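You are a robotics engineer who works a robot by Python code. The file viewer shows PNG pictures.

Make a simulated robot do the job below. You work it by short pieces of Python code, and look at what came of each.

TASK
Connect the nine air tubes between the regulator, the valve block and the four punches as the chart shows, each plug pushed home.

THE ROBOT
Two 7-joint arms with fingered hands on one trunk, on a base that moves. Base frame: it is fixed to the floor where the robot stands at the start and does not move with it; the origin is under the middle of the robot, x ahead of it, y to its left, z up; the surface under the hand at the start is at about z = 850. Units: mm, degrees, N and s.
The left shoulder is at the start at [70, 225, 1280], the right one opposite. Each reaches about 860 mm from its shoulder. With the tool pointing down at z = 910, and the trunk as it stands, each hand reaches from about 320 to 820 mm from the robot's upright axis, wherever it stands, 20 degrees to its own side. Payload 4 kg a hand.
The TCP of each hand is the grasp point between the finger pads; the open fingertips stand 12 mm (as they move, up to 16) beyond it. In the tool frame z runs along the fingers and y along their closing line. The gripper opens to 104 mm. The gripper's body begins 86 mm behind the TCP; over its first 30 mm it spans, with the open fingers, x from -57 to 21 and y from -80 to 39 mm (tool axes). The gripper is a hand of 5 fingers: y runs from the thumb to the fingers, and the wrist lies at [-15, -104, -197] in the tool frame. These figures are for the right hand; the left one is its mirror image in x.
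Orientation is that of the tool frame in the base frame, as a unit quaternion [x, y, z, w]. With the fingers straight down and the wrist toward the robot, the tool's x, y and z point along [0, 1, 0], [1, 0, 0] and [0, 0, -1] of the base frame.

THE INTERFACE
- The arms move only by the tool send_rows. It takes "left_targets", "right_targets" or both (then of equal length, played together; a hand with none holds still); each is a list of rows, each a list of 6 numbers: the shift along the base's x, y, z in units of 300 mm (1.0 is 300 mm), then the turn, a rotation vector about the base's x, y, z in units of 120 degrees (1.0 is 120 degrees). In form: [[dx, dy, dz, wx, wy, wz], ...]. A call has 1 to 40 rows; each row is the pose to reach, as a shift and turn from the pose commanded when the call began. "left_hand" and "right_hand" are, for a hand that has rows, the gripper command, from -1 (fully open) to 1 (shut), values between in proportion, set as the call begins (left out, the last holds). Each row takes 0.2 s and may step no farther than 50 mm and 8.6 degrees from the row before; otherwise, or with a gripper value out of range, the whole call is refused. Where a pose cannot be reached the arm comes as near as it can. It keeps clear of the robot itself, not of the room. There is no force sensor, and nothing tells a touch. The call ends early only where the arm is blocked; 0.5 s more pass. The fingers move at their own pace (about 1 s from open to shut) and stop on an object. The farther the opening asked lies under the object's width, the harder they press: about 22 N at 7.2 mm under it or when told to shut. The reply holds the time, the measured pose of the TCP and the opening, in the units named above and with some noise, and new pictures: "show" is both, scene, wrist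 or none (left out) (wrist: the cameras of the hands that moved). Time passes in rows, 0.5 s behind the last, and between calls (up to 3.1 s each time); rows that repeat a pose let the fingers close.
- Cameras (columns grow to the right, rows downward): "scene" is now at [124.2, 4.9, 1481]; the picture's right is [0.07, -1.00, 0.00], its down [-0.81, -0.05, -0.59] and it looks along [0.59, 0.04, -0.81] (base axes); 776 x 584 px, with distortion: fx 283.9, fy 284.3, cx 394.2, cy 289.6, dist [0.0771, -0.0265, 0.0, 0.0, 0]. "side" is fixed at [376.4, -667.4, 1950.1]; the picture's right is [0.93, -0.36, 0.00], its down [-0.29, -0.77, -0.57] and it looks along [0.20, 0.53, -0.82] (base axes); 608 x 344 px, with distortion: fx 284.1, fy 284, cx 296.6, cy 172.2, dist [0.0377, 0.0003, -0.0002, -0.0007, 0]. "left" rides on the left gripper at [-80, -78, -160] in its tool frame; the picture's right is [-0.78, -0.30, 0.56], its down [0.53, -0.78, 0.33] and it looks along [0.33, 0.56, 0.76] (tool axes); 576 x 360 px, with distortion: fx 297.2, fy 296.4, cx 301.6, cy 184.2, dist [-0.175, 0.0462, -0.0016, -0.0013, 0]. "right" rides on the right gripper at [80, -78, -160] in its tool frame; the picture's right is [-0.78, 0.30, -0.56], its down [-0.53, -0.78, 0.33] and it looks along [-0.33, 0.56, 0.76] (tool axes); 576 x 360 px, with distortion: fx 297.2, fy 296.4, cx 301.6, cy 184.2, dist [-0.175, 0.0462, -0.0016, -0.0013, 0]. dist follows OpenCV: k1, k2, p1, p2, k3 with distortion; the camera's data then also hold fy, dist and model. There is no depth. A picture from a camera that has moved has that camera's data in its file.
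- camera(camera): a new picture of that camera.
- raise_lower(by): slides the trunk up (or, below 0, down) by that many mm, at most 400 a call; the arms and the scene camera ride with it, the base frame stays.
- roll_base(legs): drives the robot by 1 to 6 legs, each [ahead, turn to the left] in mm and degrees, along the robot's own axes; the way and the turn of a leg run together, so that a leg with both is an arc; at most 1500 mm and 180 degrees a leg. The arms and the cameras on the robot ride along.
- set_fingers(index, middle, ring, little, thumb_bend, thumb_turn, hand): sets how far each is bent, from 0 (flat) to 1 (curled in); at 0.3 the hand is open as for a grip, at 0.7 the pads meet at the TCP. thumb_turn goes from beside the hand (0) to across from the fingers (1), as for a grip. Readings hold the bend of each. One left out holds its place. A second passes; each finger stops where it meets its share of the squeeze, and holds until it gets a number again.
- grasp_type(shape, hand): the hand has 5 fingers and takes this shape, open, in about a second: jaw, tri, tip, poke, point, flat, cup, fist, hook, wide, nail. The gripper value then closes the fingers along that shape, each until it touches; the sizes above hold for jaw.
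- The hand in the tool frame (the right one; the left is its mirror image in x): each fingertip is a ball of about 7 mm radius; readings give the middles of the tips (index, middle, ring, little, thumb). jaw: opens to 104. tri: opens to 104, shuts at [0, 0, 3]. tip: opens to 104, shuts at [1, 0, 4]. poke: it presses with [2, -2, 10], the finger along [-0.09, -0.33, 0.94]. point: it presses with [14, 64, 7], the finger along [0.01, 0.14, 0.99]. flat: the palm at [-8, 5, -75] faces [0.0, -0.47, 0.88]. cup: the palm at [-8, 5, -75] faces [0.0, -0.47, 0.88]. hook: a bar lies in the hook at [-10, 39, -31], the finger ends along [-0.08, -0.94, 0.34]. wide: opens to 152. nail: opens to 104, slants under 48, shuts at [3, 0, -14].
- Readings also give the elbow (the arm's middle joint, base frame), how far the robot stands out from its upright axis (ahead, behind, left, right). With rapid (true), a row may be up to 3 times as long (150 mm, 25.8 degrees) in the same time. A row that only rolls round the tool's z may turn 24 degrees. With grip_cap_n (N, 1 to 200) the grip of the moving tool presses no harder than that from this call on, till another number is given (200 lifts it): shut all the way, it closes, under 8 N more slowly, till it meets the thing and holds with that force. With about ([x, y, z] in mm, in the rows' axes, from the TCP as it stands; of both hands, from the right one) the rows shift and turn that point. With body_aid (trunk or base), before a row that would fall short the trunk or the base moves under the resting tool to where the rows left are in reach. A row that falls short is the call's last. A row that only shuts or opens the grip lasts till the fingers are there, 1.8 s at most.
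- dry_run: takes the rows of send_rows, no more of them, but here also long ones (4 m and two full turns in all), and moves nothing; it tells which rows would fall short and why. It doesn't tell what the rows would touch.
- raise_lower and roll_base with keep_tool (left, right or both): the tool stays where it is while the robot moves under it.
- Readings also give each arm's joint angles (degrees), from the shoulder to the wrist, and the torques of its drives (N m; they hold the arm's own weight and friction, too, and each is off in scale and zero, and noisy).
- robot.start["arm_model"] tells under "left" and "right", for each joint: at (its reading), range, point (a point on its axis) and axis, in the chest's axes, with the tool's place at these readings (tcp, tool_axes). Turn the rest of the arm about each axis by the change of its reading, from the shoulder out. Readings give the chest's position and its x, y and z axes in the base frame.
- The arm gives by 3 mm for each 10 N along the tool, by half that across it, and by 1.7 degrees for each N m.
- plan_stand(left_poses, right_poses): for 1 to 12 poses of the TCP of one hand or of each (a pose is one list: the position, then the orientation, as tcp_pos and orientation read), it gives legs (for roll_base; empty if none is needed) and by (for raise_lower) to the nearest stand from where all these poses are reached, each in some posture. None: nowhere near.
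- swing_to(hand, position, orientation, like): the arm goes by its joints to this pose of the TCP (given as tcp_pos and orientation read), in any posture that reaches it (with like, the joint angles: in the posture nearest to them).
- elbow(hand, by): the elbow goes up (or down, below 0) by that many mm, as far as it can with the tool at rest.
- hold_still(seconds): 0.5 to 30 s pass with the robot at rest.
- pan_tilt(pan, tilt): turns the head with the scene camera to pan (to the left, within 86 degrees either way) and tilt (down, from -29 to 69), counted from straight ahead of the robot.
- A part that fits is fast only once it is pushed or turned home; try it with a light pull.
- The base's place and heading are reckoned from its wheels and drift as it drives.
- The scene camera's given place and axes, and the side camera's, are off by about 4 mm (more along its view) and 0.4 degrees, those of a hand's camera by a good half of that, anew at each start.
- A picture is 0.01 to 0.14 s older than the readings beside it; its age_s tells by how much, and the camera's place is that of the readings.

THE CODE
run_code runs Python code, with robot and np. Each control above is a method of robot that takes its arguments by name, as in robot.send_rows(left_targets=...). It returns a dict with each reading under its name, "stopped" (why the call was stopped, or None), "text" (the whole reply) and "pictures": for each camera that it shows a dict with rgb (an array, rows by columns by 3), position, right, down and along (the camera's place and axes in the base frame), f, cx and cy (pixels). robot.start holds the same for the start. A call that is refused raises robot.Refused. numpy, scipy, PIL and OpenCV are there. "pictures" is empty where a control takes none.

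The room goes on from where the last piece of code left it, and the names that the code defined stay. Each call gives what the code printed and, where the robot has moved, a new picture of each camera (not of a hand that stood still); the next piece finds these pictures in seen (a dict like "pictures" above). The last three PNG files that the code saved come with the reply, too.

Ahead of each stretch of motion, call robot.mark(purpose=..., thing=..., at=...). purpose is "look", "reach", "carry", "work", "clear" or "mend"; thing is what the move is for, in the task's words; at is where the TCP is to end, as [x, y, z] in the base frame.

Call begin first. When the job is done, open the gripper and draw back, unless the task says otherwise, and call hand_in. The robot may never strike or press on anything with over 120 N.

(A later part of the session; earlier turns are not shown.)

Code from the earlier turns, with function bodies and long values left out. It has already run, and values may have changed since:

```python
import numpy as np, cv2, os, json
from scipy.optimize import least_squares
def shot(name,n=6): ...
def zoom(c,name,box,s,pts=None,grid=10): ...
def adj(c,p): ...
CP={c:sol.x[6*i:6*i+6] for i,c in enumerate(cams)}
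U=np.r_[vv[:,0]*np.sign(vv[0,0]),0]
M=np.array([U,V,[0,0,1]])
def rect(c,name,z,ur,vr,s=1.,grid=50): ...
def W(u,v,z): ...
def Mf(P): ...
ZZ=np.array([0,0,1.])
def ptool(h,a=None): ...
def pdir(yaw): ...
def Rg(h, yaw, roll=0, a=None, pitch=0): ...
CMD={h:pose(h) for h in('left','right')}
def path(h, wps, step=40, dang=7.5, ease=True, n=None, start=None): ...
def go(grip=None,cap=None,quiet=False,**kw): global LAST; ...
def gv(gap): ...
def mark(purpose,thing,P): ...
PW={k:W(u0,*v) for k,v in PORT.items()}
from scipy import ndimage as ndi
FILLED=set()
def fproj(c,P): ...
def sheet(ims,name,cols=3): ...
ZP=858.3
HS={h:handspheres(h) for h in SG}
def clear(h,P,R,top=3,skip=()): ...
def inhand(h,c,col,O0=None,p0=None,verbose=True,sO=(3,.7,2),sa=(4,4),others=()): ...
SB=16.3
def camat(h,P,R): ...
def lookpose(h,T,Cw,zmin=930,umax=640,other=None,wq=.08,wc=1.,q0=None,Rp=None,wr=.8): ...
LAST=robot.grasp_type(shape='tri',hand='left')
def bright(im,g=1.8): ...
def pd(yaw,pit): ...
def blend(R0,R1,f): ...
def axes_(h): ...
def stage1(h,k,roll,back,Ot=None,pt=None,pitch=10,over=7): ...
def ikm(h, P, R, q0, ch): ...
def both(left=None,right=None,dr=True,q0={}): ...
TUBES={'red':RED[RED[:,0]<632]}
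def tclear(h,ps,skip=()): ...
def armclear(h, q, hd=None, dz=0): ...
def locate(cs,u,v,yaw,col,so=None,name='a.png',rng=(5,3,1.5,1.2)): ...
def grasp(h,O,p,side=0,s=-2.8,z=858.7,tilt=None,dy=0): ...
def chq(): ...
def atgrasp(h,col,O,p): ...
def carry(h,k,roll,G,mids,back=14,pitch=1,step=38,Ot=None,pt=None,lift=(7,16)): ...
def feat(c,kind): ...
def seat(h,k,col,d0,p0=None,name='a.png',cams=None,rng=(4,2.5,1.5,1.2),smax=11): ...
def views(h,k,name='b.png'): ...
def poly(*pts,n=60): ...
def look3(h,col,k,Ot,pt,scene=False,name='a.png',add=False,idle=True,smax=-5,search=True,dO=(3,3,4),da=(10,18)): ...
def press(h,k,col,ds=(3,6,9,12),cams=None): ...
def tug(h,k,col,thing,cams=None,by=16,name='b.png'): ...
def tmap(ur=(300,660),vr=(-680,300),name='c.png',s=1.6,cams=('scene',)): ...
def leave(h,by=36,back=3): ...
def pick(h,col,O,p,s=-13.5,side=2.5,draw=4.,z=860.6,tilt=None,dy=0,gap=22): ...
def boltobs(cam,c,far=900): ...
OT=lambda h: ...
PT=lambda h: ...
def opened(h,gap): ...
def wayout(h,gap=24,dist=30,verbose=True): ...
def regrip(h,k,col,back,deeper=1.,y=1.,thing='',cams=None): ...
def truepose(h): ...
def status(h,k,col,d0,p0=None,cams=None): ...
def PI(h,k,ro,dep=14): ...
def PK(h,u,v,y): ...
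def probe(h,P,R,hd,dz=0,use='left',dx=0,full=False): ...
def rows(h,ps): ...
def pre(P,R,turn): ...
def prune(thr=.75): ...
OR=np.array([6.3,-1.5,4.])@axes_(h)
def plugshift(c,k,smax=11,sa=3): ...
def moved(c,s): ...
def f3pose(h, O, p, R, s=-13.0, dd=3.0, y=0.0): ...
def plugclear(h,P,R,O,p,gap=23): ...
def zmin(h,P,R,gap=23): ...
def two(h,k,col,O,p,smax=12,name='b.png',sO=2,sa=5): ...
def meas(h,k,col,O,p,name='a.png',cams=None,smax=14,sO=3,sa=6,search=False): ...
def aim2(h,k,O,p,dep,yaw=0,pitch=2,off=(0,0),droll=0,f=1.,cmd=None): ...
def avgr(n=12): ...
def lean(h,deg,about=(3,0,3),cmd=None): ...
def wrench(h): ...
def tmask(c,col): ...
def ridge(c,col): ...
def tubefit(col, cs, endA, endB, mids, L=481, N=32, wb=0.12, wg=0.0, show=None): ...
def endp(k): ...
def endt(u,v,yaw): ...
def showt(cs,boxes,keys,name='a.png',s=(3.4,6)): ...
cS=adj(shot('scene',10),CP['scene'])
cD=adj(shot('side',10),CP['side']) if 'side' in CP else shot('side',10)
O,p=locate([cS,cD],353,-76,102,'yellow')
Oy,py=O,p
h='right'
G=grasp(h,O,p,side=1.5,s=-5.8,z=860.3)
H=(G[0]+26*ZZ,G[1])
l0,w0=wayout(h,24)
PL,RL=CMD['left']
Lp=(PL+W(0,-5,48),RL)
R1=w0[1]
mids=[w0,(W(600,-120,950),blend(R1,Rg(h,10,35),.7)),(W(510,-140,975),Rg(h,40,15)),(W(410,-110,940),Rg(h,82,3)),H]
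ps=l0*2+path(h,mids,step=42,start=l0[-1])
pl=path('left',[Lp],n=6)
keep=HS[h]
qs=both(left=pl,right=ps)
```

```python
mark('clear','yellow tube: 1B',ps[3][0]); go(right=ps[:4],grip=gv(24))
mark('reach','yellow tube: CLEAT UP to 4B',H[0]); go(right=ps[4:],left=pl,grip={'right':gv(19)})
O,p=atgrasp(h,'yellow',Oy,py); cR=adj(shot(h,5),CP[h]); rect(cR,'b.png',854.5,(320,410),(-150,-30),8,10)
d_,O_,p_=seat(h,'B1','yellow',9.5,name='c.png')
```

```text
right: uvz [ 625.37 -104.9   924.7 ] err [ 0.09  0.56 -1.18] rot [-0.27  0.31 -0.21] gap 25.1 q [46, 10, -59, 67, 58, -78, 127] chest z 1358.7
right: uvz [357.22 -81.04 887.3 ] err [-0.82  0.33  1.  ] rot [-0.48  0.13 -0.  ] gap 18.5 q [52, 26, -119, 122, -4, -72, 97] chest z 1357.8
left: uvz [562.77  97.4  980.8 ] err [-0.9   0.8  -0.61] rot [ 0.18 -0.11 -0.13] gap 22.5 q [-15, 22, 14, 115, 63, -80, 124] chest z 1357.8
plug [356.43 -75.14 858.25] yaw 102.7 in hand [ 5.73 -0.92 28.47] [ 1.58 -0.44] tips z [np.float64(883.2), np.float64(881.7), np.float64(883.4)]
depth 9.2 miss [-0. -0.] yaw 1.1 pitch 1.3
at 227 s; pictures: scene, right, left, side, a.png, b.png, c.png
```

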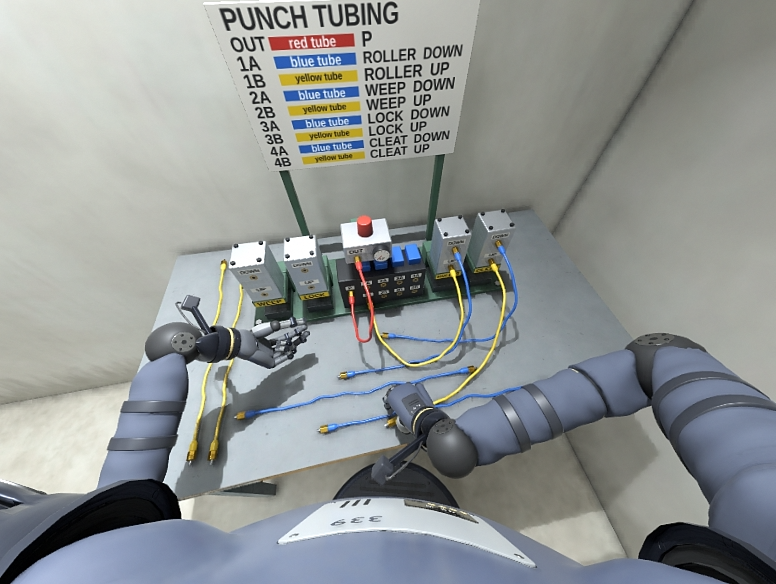

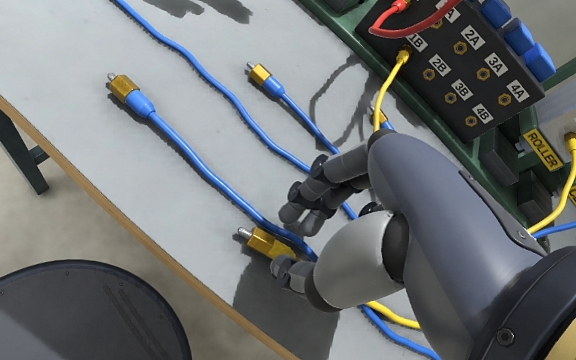

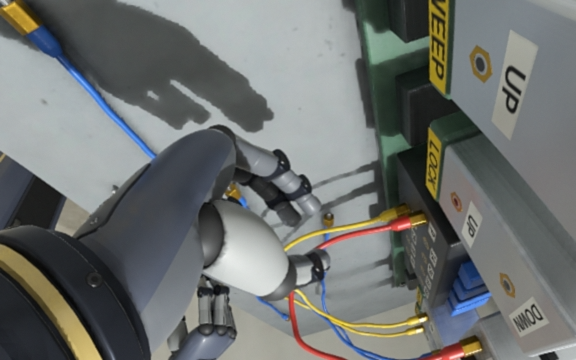

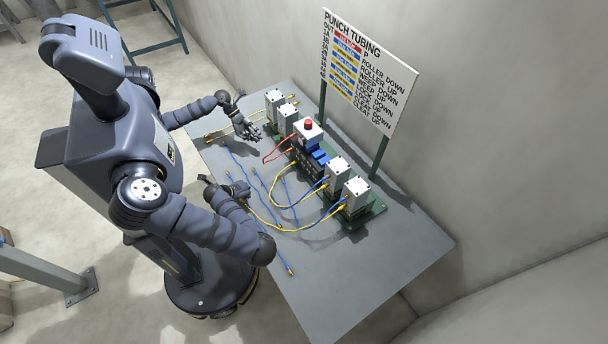

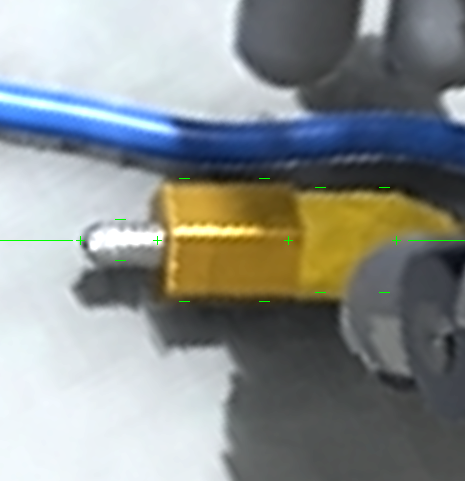

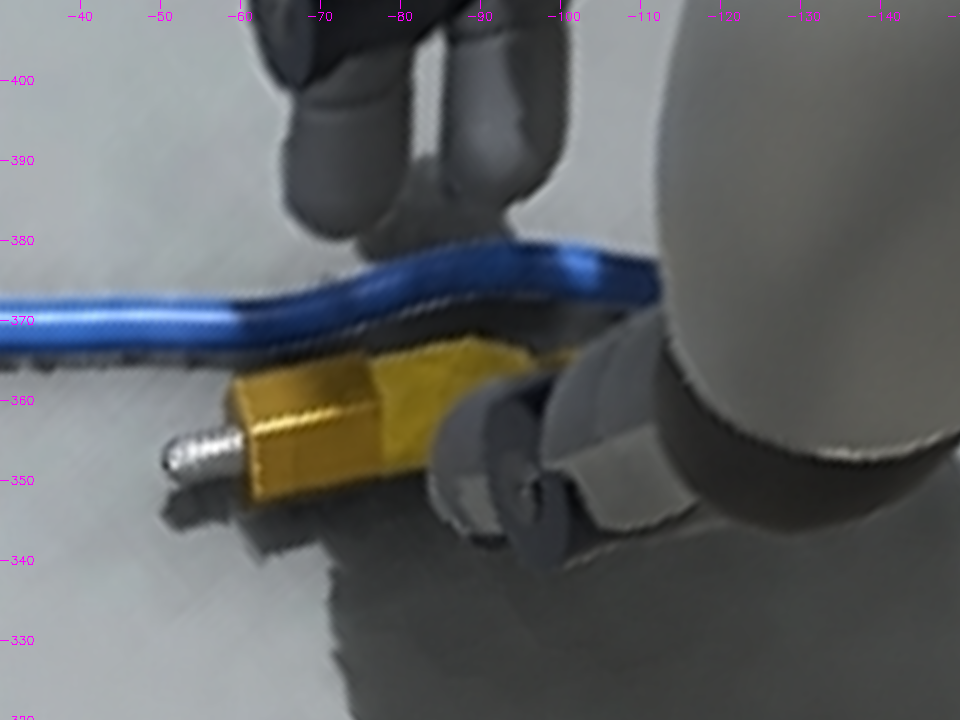

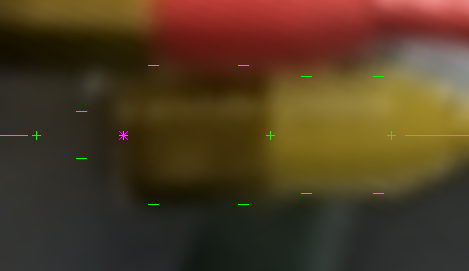

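```python
def pick2(h,col,O,p,curve,s=-5.8,draw=4.,gap=None,tilt=None,pre_=(.45,)):
    # curve: [(side,z)...] of the TCP
    Gs=[grasp(h,O,p,side=a,s=s,z=z,tilt=tilt) for a,z in curve]; P0,R0=CMD[h]; G=Gs[0]
    go(**{h:[(G[0]*[1,1,0]+ZZ*(G[0][2]+(P0[2]-G[0][2])*f),G[1]) for f in pre_]+Gs},grip=None if gap is None else gv(gap)); c0=shot(h,3); G=Gs[-1]
    G2=(G[0]-draw*G[1][:,1],G[1]); go(**{h:[G2]*3},grip=1); print(LAST[h+'_bend'],LAST[h+'_fingertips'])
    c1=shot(h,5); ax=axes_(h); Ot,pt,O,p=inhand(h,c1,col,np.array([-s-1,0,3.5])@ax,np.array(ptool(h,tilt)),sO=(3,3,.5),sa=(8,1))
    x=240 if h=='left' else 186; sheet([bright(zoom(c,None,(x,140,x+150,290),4,grid=0),1.5) for c in(c0,c1)],'a.png',2)
    return G2,Ot,pt
print(LAST['right_fingertips'])
O=O-1.0*p
mark('reach','yellow tube: CLEAT UP to 4B',grasp(h,O,p,side=-11,s=-5.5,z=860.3)[0])
G2,Ot,pt=pick2(h,'yellow',O,p,[(-1.5,870.5),(-5,868.8),(-8.5,866.5),(-10.5,863.3),(-11,860.3)],s=-5.5,draw=4)
```

```text
[[9.4, 15.9, 4.7], [-8.4, 16.7, 4.5], [-25.8, -7.2, -54.9], [-35.8, -7.5, -61.9], [-0.6, -16.8, 3.1]]
right: uvz [347.09 -83.21 864.  ] err [-0.11  1.45  3.7 ] rot [ 0.09 -0.18 -0.03] gap 18.6 q [49, 26, -120, 119, -9, -71, 100] chest z 1357.9
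right: uvz [343.17 -83.34 861.3 ] err [-0.14  2.19  1.07] rot [ 0.17 -0.27  0.03] gap 11.4 q [48, 26, -121, 120, -9, -71, 100] chest z 1357.8
[0.66, 0.66, 0.97, 0.98, 0.67, 1.0] [[8.4, 12.6, 4.1], [-9.2, 13.8, 3.4], [-25.5, -7.4, -58.0], [-36.2, -8.4, -63.9], [0.4, -10.1, 1.7]]
plug [341.63 -76.96 859.54] yaw 107.9 pitch -0.0 x [ 1.51 -0.35  0.01 -5.11 -0.14 -0.09] sd [0.19 0.24 0.49 0.73 0.9 ] n [29] cost 17.8
right in hand (p,y,d): joint [ 6.01 -0.35  3.51] dir deg [-5.09 -0.14] | index [ 8.78 12.6   3.2 ] middle [-8.79 13.8   4.34] thumb [  0.58 -10.1    1.65]
at 229 s; pictures: scene, right, side, a.png
```

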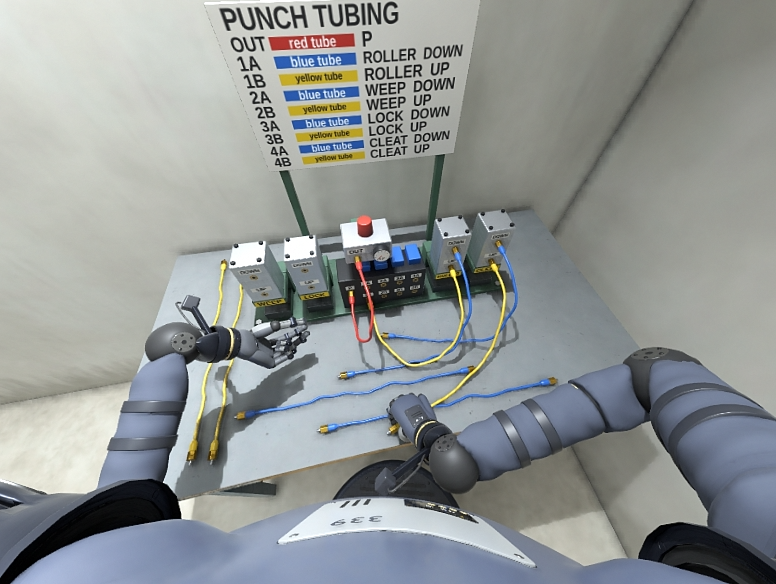

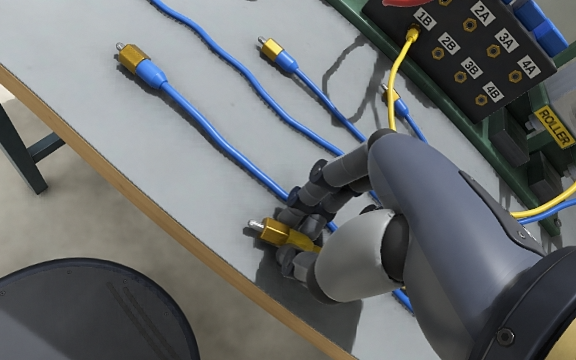

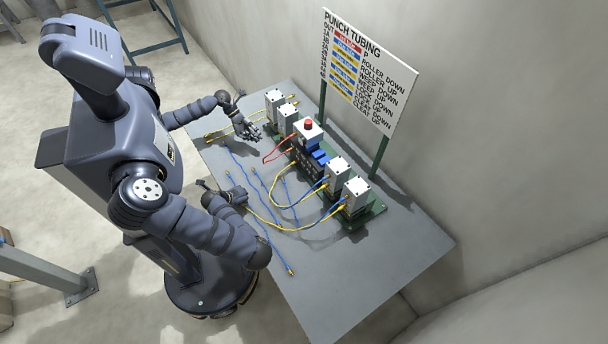

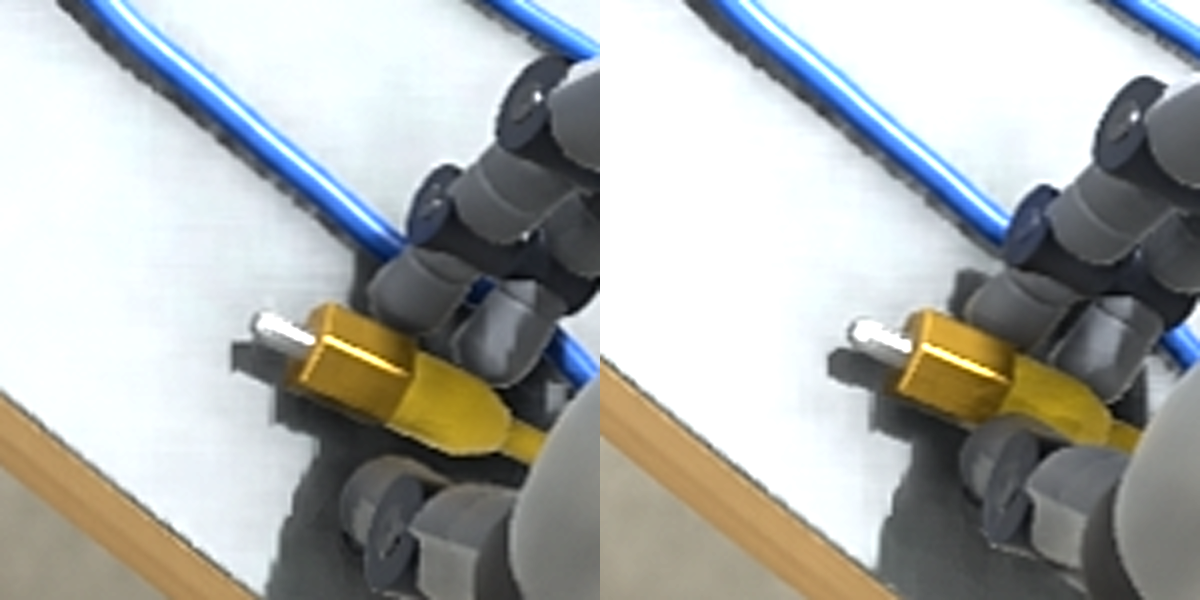

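```python
Ot=np.array([6,-.5,3.8])@axes_(h); pt=np.array([1,-.07,0])@axes_(h); pt/=np.linalg.norm(pt)
ps=carry(h,'B4',22,G2,[(368,-122,912,92,2,0),(440,-165,955,58,8,3),(528,-188,950,20,16,5),(592,-194,914,3,21,3)],Ot=Ot,pt=pt,back=15,pitch=2.5)
print([clear(h,*q,top=1)[0][:2] for q in ps[-8:]]); print(tclear(h,ps[2:],skip=('y4',)))
print([int(np.linalg.norm(P+R@(Ot-21*pt)-(PW['CU']-37*U))) for P,R in ps])
qs=both(right=ps); print([armclear(h,q) for q in qs[h][::3]])
a=stage1(h,'B4',22,-13,Ot,pt,2.5); print(clear(h,*a,top=4))
```

```text
[(136.8, 'plugRU'), (119.3, 'gauge'), (95.4, 'gauge'), (72.8, 'gauge'), (47.0, 'gauge'), (33.6, 'reg'), (28.1, 'plugRU'), (24.7, 'plugRU')]
{'red': (80, 15), 'y3': (27, 15), 'bb': (27, 13), 'ba': (60, 14)}
[428, 426, 410, 384, 364, 346, 329, 314, 300, 289, 278, 268, 258, 247, 235, 227, 223, 221, 222]
right 19 margin 14 end q [ 57  11 -81  70  44 -88 142] clear (24.7, 'plugRU', 16)
arms apart 231 at 1
['every row is in reach']
[((265, 'plate'), (0, 'y4'), 855), ((257, 'gauge'), (40, 'y4'), 896), ((212, 'gauge'), (72, 'y3'), 932), ((179, 'gauge'), (58, 'y3'), 944), ((119, 'gauge'), (49, 'bb'), 940), ((47, 'gauge'), (27, 'bb'), 921), ((30, 'plate'), (30, 'y3'), 884)]
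[(3.9, 'block', 33), (10.1, 'R', 16), (20.7, 'sol', 33), (21.7, 'Rdie', 20)]
at 229 s; pictures: scene, side
```

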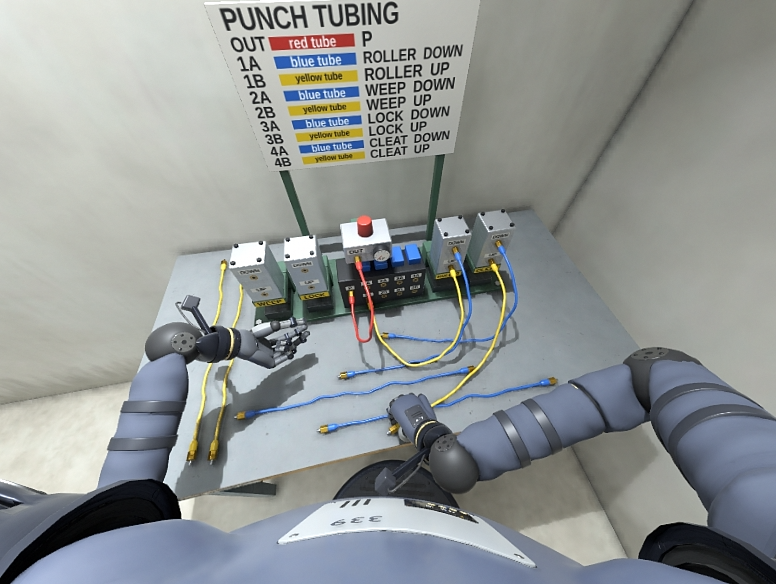

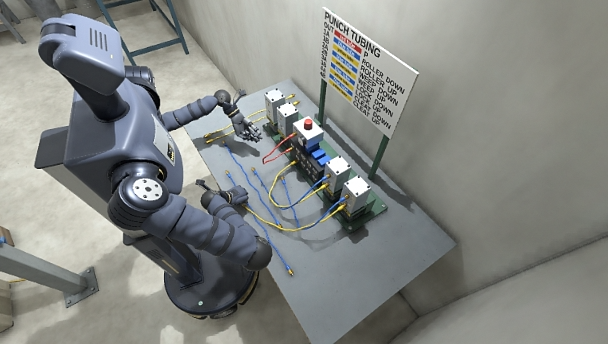

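```python
mark('carry','yellow tube: CLEAT UP to 4B',ps[-1][0]); go(right=ps); print(LAST['right_fingertips'])
Ot,pt,O,p=look3(h,'yellow','B4',Ot,pt,scene=True); r0=LAST
O2,p2=meas(h,'B4','yellow',O,p,name='b.png',smax=25)
```

```text
right: uvz [ 620.98 -194.95  900.7 ] err [-0.84  1.53  0.55] rot [ 0.05  0.08 -0.08] gap 9.0 q [52, 10, -72, 69, 37, -91, 138] chest z 1359.7
[[7.8, 13.1, 3.7], [-11.0, 12.4, 3.0], [-25.0, -4.3, -65.7], [-36.7, -5.8, -71.3], [0.4, -10.1, 1.7]]
tip-port [-15.13  -1.13   0.48] yaw 2.3 pitch 7.6 | in hand [ 7.7  -0.37  3.24] [-8.13 -4.02] | shifts [0.8, 0.3, 0.6] bolts 0 [0. 0. 0.] ports [8, 8]
tip-port [-15.23  -0.57   0.92] miss [0.2 3.1] yaw 2.9 pitch 8.0 
 in hand [ 7.65 -0.7   3.09] [-7.14  1.6   4.18] true-cmd [-1.62 -1.7  -1.64] (0, 7) F [0. 0. 0.] [[8.1, 13.1, 2.9], [-10.6, 12.4, 4.1], [0.6, -10.1, 1.6]]
at 234 s; pictures: scene, right, side, a.png, b.png
```

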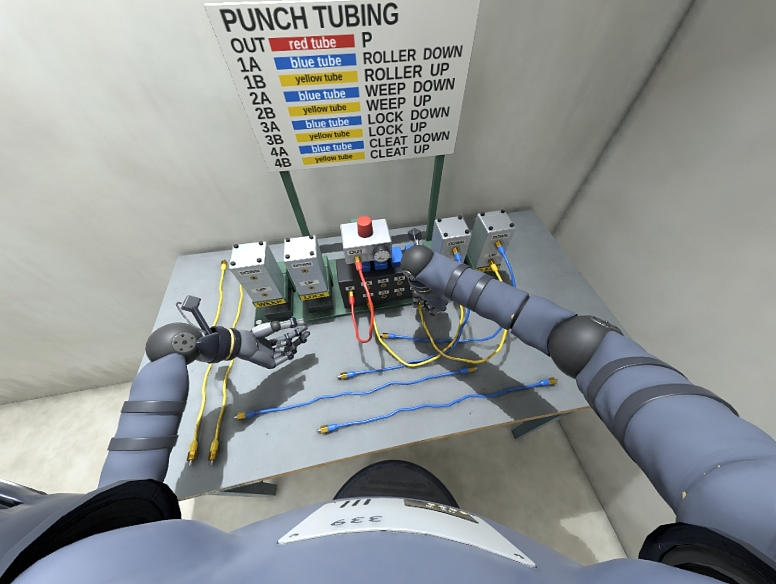

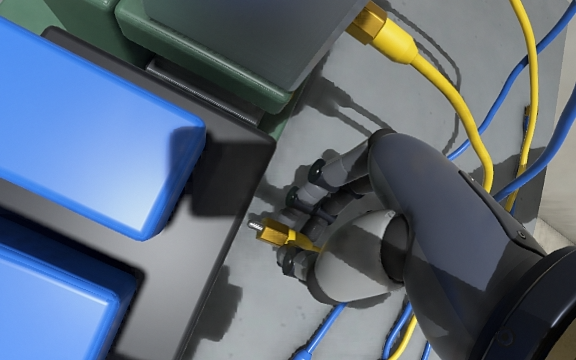

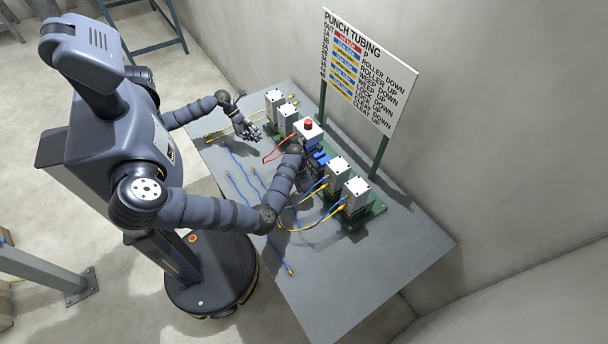

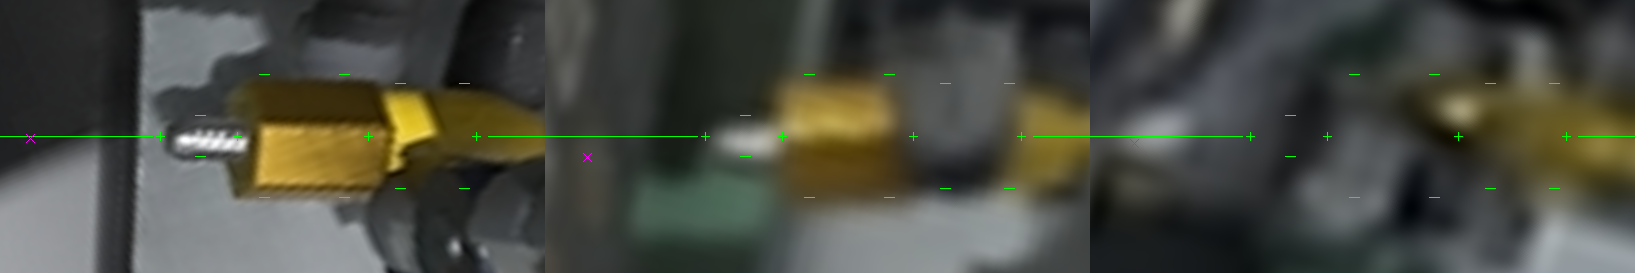

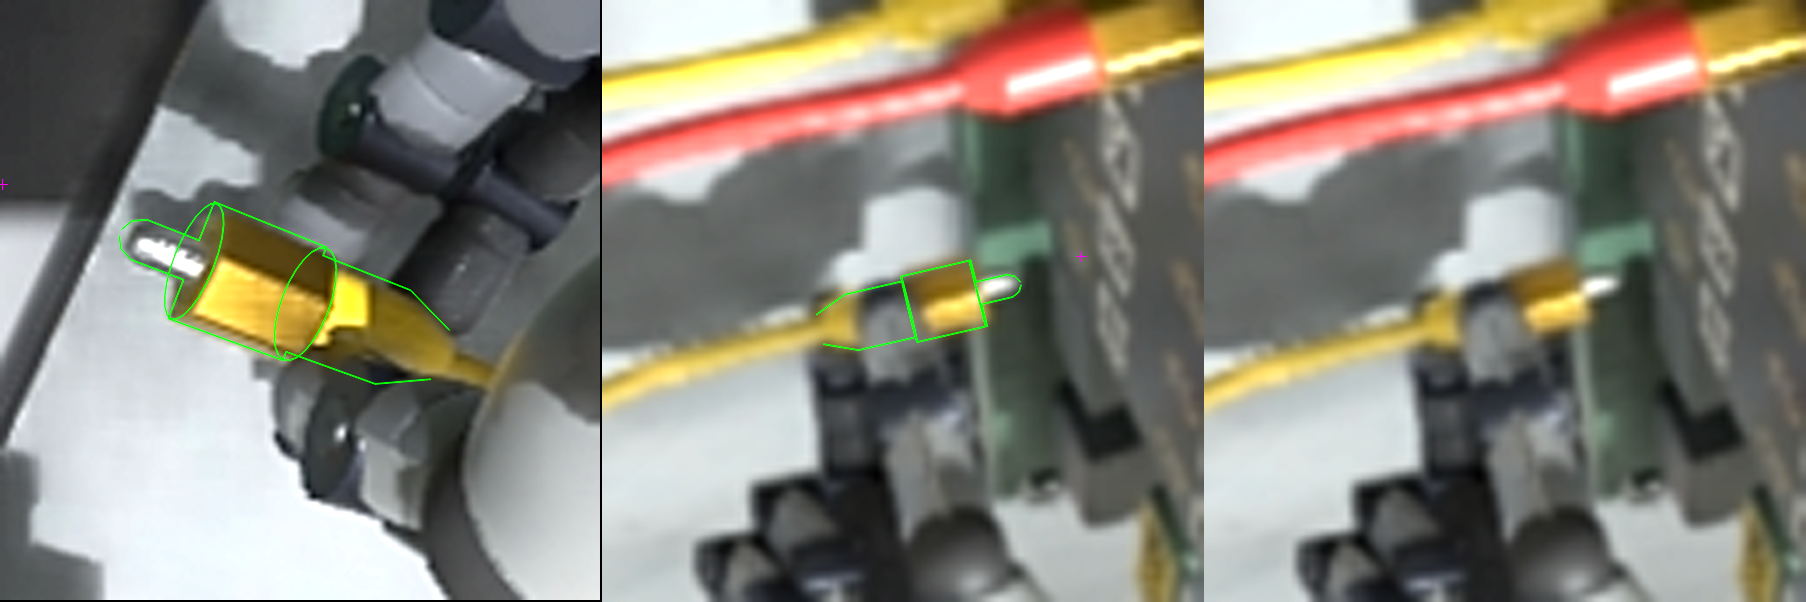

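```python
O=(O+O2)/2; p=(p+p2)/np.linalg.norm(p+p2); pit=np.degrees(np.arcsin(p[2]))
ps=[aim2(h,'B4',O,p,d,0,pit-1,(0,z)) for d,z in((-9,0),(-4,0),(0,0),(3,.6),(6,1.8),(8.5,2.8))]
print(clear(h,ps[-1][0]+4.5*U,ps[-1][1],top=3)); r0=LAST
mark('work','yellow tube: 4B',ps[-1][0]); go(right=ps); d,O,p=status(h,'B4','yellow',4,p0=pd(0,3)); wrench(h); views(h,'B4')
```

```text
[(2.3, 'block', 33), (11.4, 'R', 16), (18.9, 'sol', 33)]
right: uvz [ 639.91 -194.69  901.6 ] err [-5.62 -0.5  -1.21] rot [-0.18  0.34  0.24] gap 9.0 q [53, 6, -71, 61, 37, -90, 136] chest z 1359.4
true-cmd [-5.55 -3.19 -0.35] 0 F [8.1  1.95 2.5 ] [array([ 8.1, 13.1,  2.9]), array([-10.6,  12.4,   4.1]), array([-1.4, -9.5,  2.1])]
depth 2.7 miss [-0.1  0.2] yaw -1.5 pitch 2.8
in hand [ 4.95 -2.09  5.88] at -15 [-9.98 -0.67  6.19] if straight [ 4.97 -1.96  4.79]
dt [ 4.89 -1.88  1.83  0.66 -0.7   1.48  0.23] per N at tcp [ 0.45  0.    0.17 -0.   -0.14  0.17  0.03] ratio [  11. -472.   11. -209.    5.    9.    7.] F [12.  3.  2.] M [-0.4  1.  -0.1]
at 235 s; pictures: scene, right, side, a.png, b.png
```

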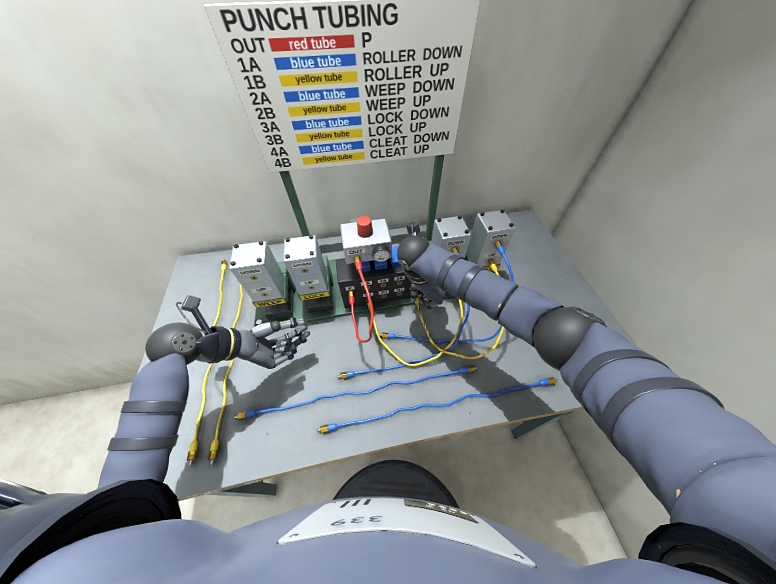

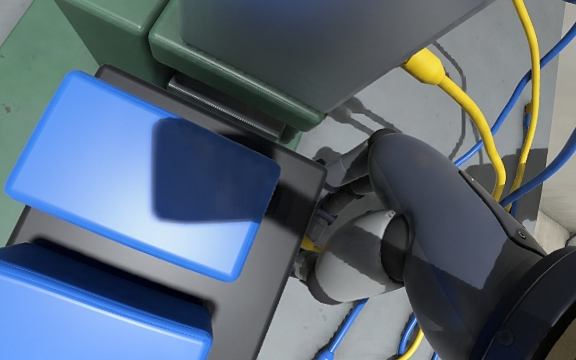

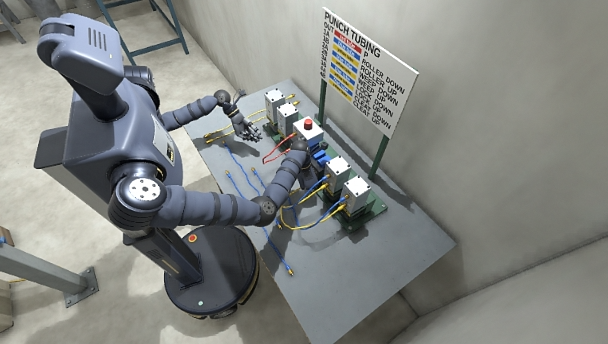

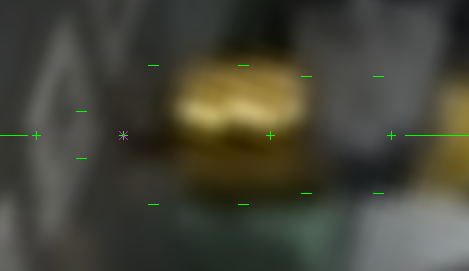

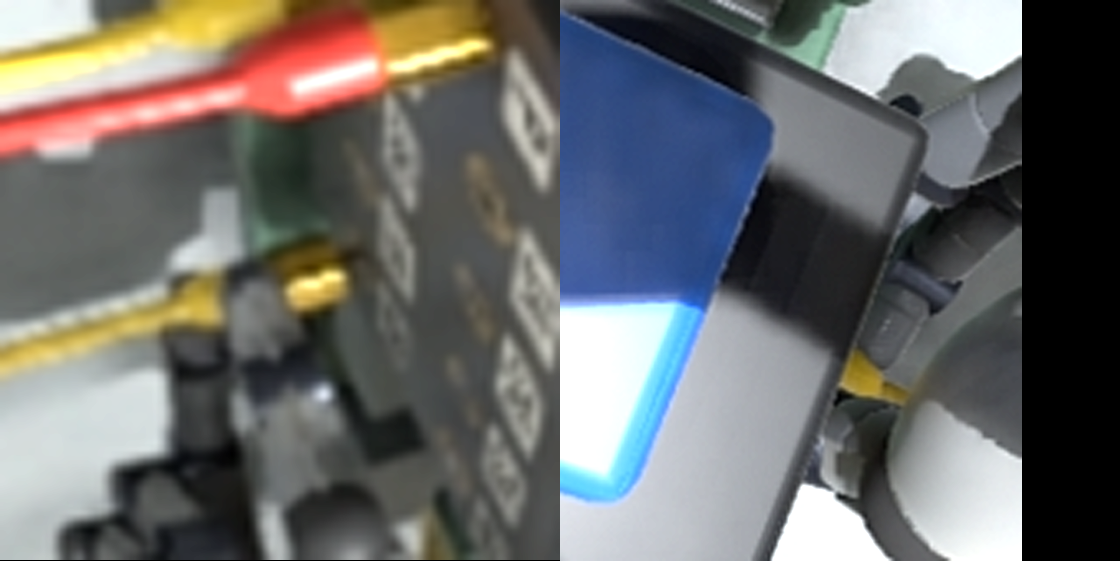

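```python
a=lean(h,1.5,(9,0,4)); b=lean(h,3,(9,0,4)); ps=[(a[0]+W(2.5,.3,0),a[1]),(b[0]+W(6,.6,0),b[1]),(b[0]+W(10,1,0),b[1]),(b[0]+W(14,1.3,0),b[1])]
mark('work','yellow tube: 4B',ps[-1][0]); go(right=ps); d,O,p=status(h,'B4','yellow',8); wrench(h); views(h,'B4')
```

```text
right: uvz [ 650.72 -195.3   901.6 ] err [-8.55 -2.32 -0.77] rot [-0.1   0.71 -0.14] gap 9.2 q [54, 4, -71, 59, 36, -89, 138] chest z 1359.6
true-cmd [-8.96 -3.86  0.14] 0 F [15.57  6.38  1.09] [array([ 8.1, 13.1,  2.9]), array([-10.3,  14. ,   4.9]), array([-4.7, -8.4,  0.8])]
depth 9.6 miss [ 0.1 -0.1] yaw -1.8 pitch 2.0
in hand [ 1.48 -0.74  5.1 ] at -15 [-13.45   0.66   4.55] if straight [ 1.56 -0.48  4.26]
dt [ 6.91 -4.49  2.78  2.63 -1.11  3.67  0.4 ] per N at tcp [ 0.45  0.01  0.16  0.   -0.14  0.17  0.03] ratio [  15. -773.   17. 1279.    8.   22.   12.] F [14.  6.  1.] M [ 0.1 -0.3  0.1]
at 236 s; pictures: scene, right, side, a.png, b.png
```

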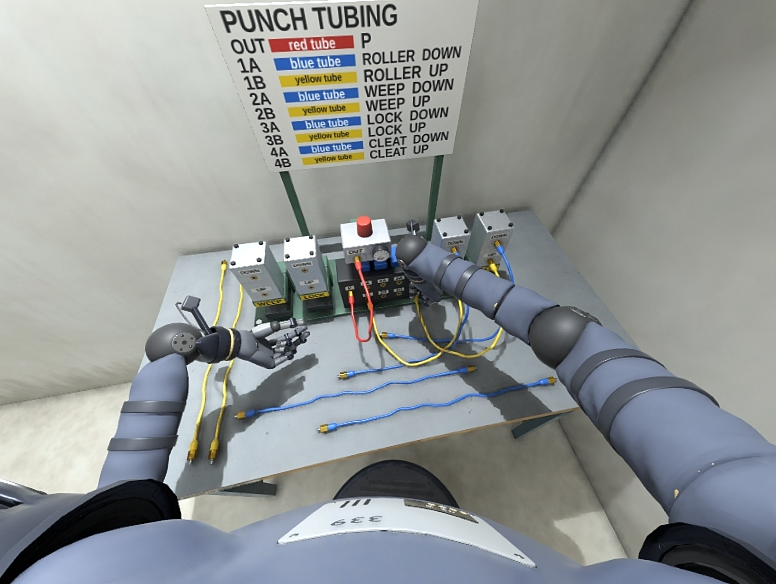

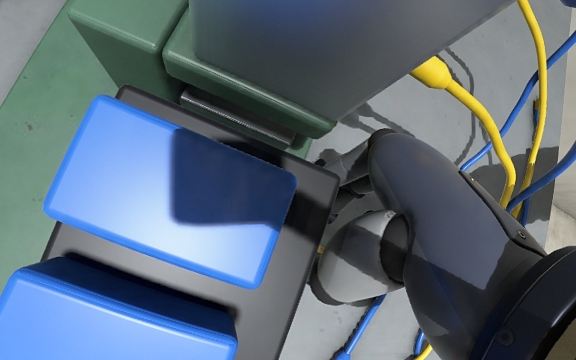

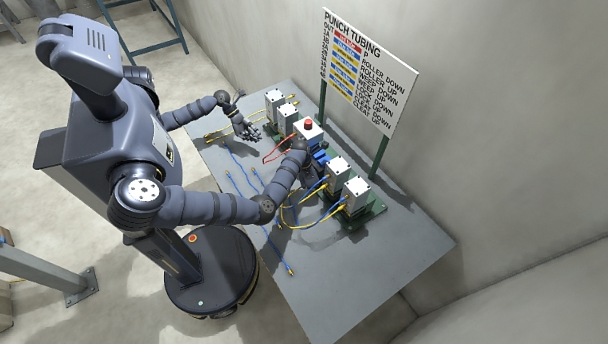

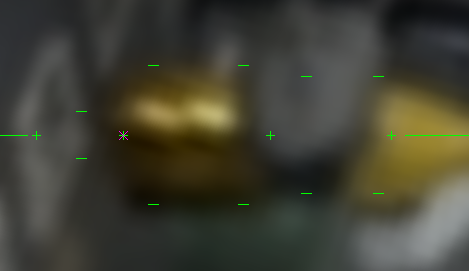

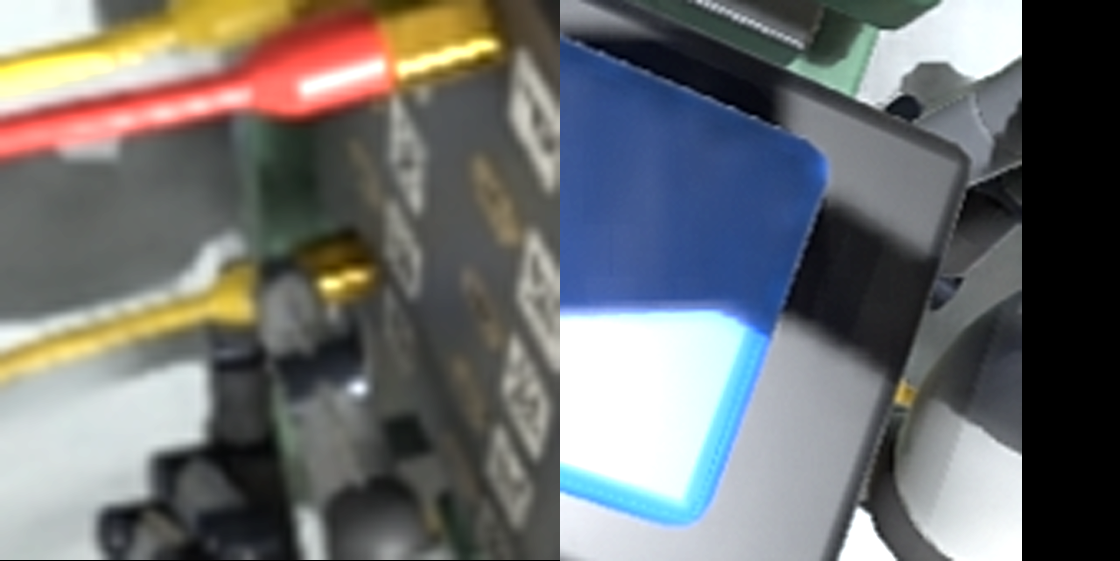

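```python
P0,R0=CMD[h]; P1=P0+W(-17,-1.5,0); mark('work','yellow tube: 4B',P1); go(right=[(P0+(P1-P0)*f,R0) for f in(.5,1)]); d,O,p=status(h,'B4','yellow',9.5); wrench(h); views(h,'B4')
```

```text
right: uvz [ 647.46 -193.44  902.6 ] err [5.14 0.85 0.23] rot [ 0.02 -0.43  0.13] gap 8.9 q [52, 7, -71, 64, 35, -90, 139] chest z 1359.1
true-cmd [ 4.21 -0.72  0.5 ] 0 F [-6.14  2.71 -0.33] [array([ 9.8, 14. ,  3.3]), array([-9.6, 12.7,  4.8]), array([-1.5, -9. ,  1.9])]
depth 9.4 miss [-0.   0.1] yaw -2.8 pitch 2.3
in hand [5.25 0.35 5.25] at -15 [-9.7   1.33  4.62] if straight [5.35 0.86 4.4 ]
dt [-3.01 -2.3  -1.18  0.32  1.29 -1.04 -0.33] per N at tcp [ 0.44  0.    0.18 -0.01 -0.14  0.16  0.03] ratio [  -7. -807.   -7.  -38.   -9.   -6.  -10.] F [-2.  5. -1.] M [-0.7  1.2 -0.3]
at 237 s; pictures: scene, right, left, side, a.png, b.png
```

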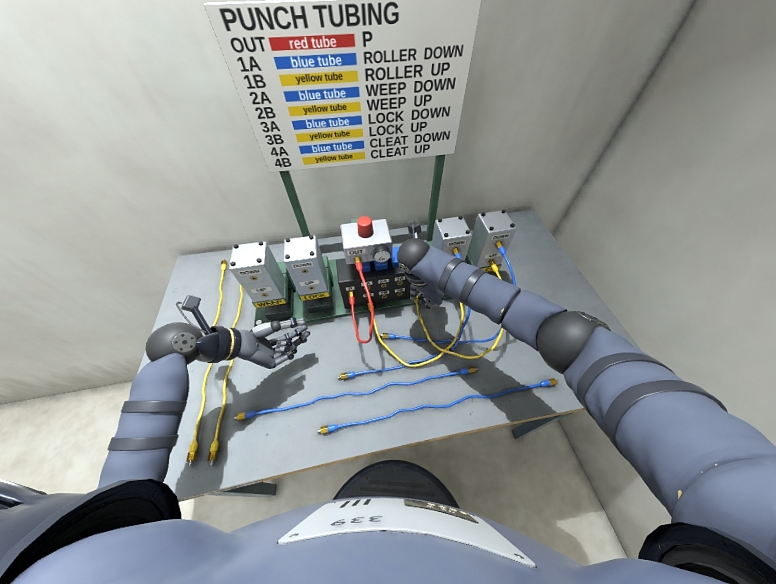

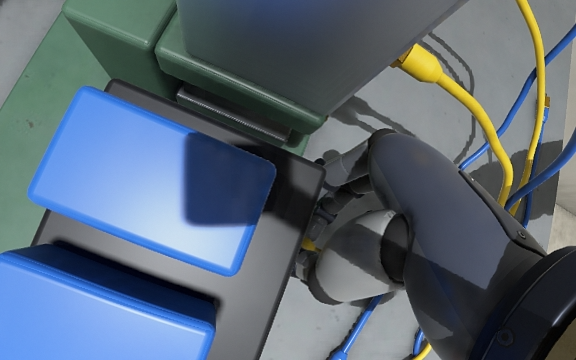

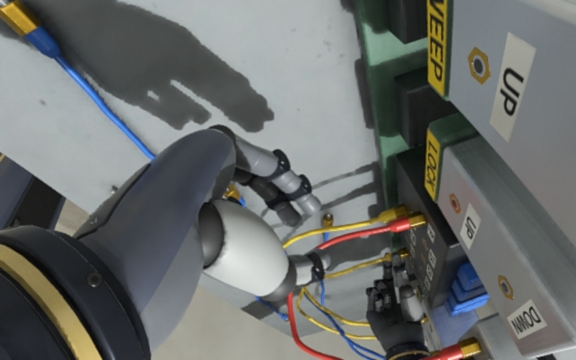

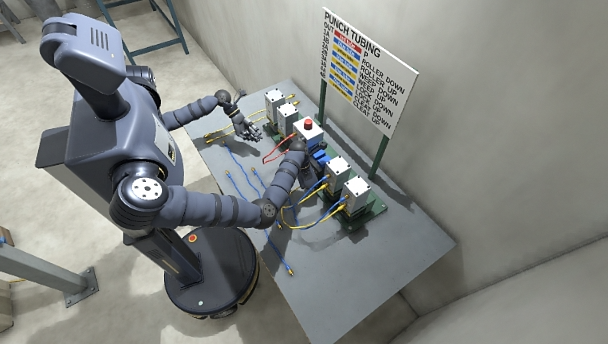

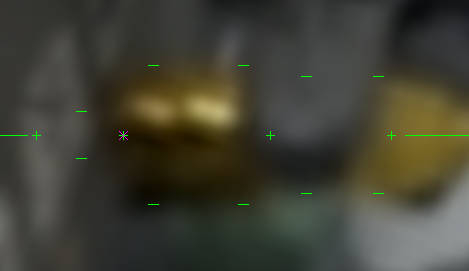

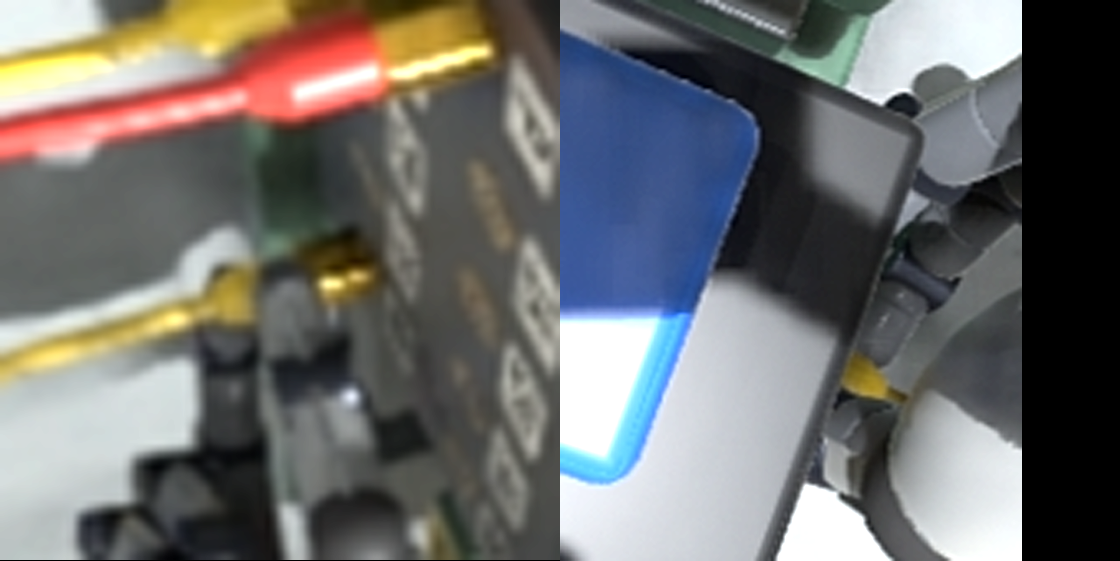

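```python
FILLED.add('B4')
cS=adj(shot('scene',10),CP['scene']); cD=adj(shot('side',10),CP['side']); cL=adj(shot('left',8),CP['left'])
O,p=locate([cS,cL],566,-100,78,'blue',name='b.png'); Ob,pb=O,p
TUBES['y4']=tubefit('yellow',[cS,cD],endp('B4'),endp('CU'),[(540,-200,890),(470,-260,900),(470,-340,915),(540,-390,950)])
TUBES['y3']=tubefit('yellow',[cS,cD],endp('B1'),endp('RU'),TUBES['y3'][10:-10:10])
TUBES['bb']=tubefit('blue',[cS,cD],endp('RD'),endt(479,19,90),TUBES['bb'][10:-10:10])
TUBES['ba']=tubefit('blue',[cS,cD],endp('CD'),(Mf(O),Mf(p)),TUBES['ba'][10:-10:10])
showt([cS,cD],[(320,210,560,450),(210,130,340,270)],('y3','bb','y4','ba'),s=(4,7))
for k in('y3','bb','y4','ba'): print(k,TUBES[k][::8].round(0).tolist())
keep=HS[h]; HS[h]=opened(h,20)
for dy in(-10,0,10,20,30):
    G=grasp(h,O,p,side=1,s=-5.8,z=860.3,dy=dy); print(dy,tclear(h,[G,(G[0]+26*ZZ,G[1]),(G[0]+52*ZZ,G[1])],skip=('ba',)),clear(h,*G,top=2),Mf(G[0]+G[1]@HS[h][0,:3]).round())
HS[h]=keep
R_=TUBES['red']; print([R_[np.abs(R_[:,2]-z)<3].mean(0).round().tolist() for z in range(945,1070,12) if (np.abs(R_[:,2]-z)<3).any()])
```

```text
plug [565.12 -99.67 858.38] yaw 72.7 pitch 0.3 x [ 0.14  0.93  0.08 -5.31  0.31  0.37 -0.61] sd [0.44 0.25 0.27 1.39 0.97] n [32, 18] cost 38.1
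y3 [[631.0, -63.0, 899.0], [577.0, -68.0, 887.0], [527.0, -88.0, 870.0], [486.0, -124.0, 858.0], [470.0, -177.0, 863.0], [481.0, -226.0, 886.0], [507.0, -264.0, 918.0], [548.0, -284.0, 950.0], [597.0, -287.0, 977.0]]
bb [[631.0, -287.0, 1050.0], [580.0, -294.0, 1032.0], [534.0, -288.0, 1002.0], [491.0, -261.0, 981.0], [456.0, -223.0, 964.0], [451.0, -173.0, 943.0], [459.0, -129.0, 910.0], [470.0, -88.0, 874.0], [478.0, -37.0, 858.0]]
y4 [[631.0, -195.0, 899.0], [576.0, -191.0, 892.0], [522.0, -202.0, 884.0], [479.0, -238.0, 884.0], [454.0, -287.0, 894.0], [461.0, -338.0, 914.0], [498.0, -374.0, 936.0], [545.0, -395.0, 957.0], [597.0, -400.0, 978.0]]
ba [[631.0, -397.0, 1050.0], [580.0, -402.0, 1030.0], [542.0, -399.0, 989.0], [511.0, -386.0, 944.0], [492.0, -358.0, 899.0], [503.0, -314.0, 868.0], [519.0, -261.0, 856.0], [531.0, -207.0, 855.0], [548.0, -153.0, 857.0]]
-10 {'red': (6, 0), 'y3': (0, 0), 'bb': (52, 0), 'y4': (31, 0)} [(49.2, 'plugB1', 20), (53.8, 'plate', 22)] [ 520.   -3. 1030.]
0 {'red': (10, 0), 'y3': (3, 0), 'bb': (52, 0), 'y4': (29, 0)} [(43.5, 'plugB1', 20), (53.0, 'plate', 22)] [ 503.  -12. 1030.]
10 {'red': (12, 0), 'y3': (7, 0), 'bb': (48, 0), 'y4': (30, 0)} [(38.5, 'plugB1', 20), (52.9, 'plate', 21)] [ 488.  -24. 1030.]
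20 {'red': (14, 0), 'y3': (11, 0), 'bb': (46, 0), 'y4': (32, 0)} [(34.7, 'plugB1', 20), (50.5, 'plate', 21)] [ 475.  -38. 1030.]
30 {'red': (22, 0), 'y3': (16, 0), 'bb': (47, 0), 'y4': (36, 0)} [(32.3, 'plugB1', 20), (48.3, 'plugB4', 28)] [ 464.  -55. 1030.]
[[552.0, -23.0, 944.0], [527.0, -32.0, 956.0], [528.0, -47.0, 969.0], [560.0, -52.0, 981.0], [504.0, -51.0, 992.0], [504.0, -52.0, 1004.0], [507.0, -52.0, 1017.0], [520.0, -57.0, 1028.0], [537.0, -62.0, 1040.0], [561.0, -59.0, 1053.0], [603.0, -55.0, 1064.0]]
at 237 s; pictures: b.png, a.png
```

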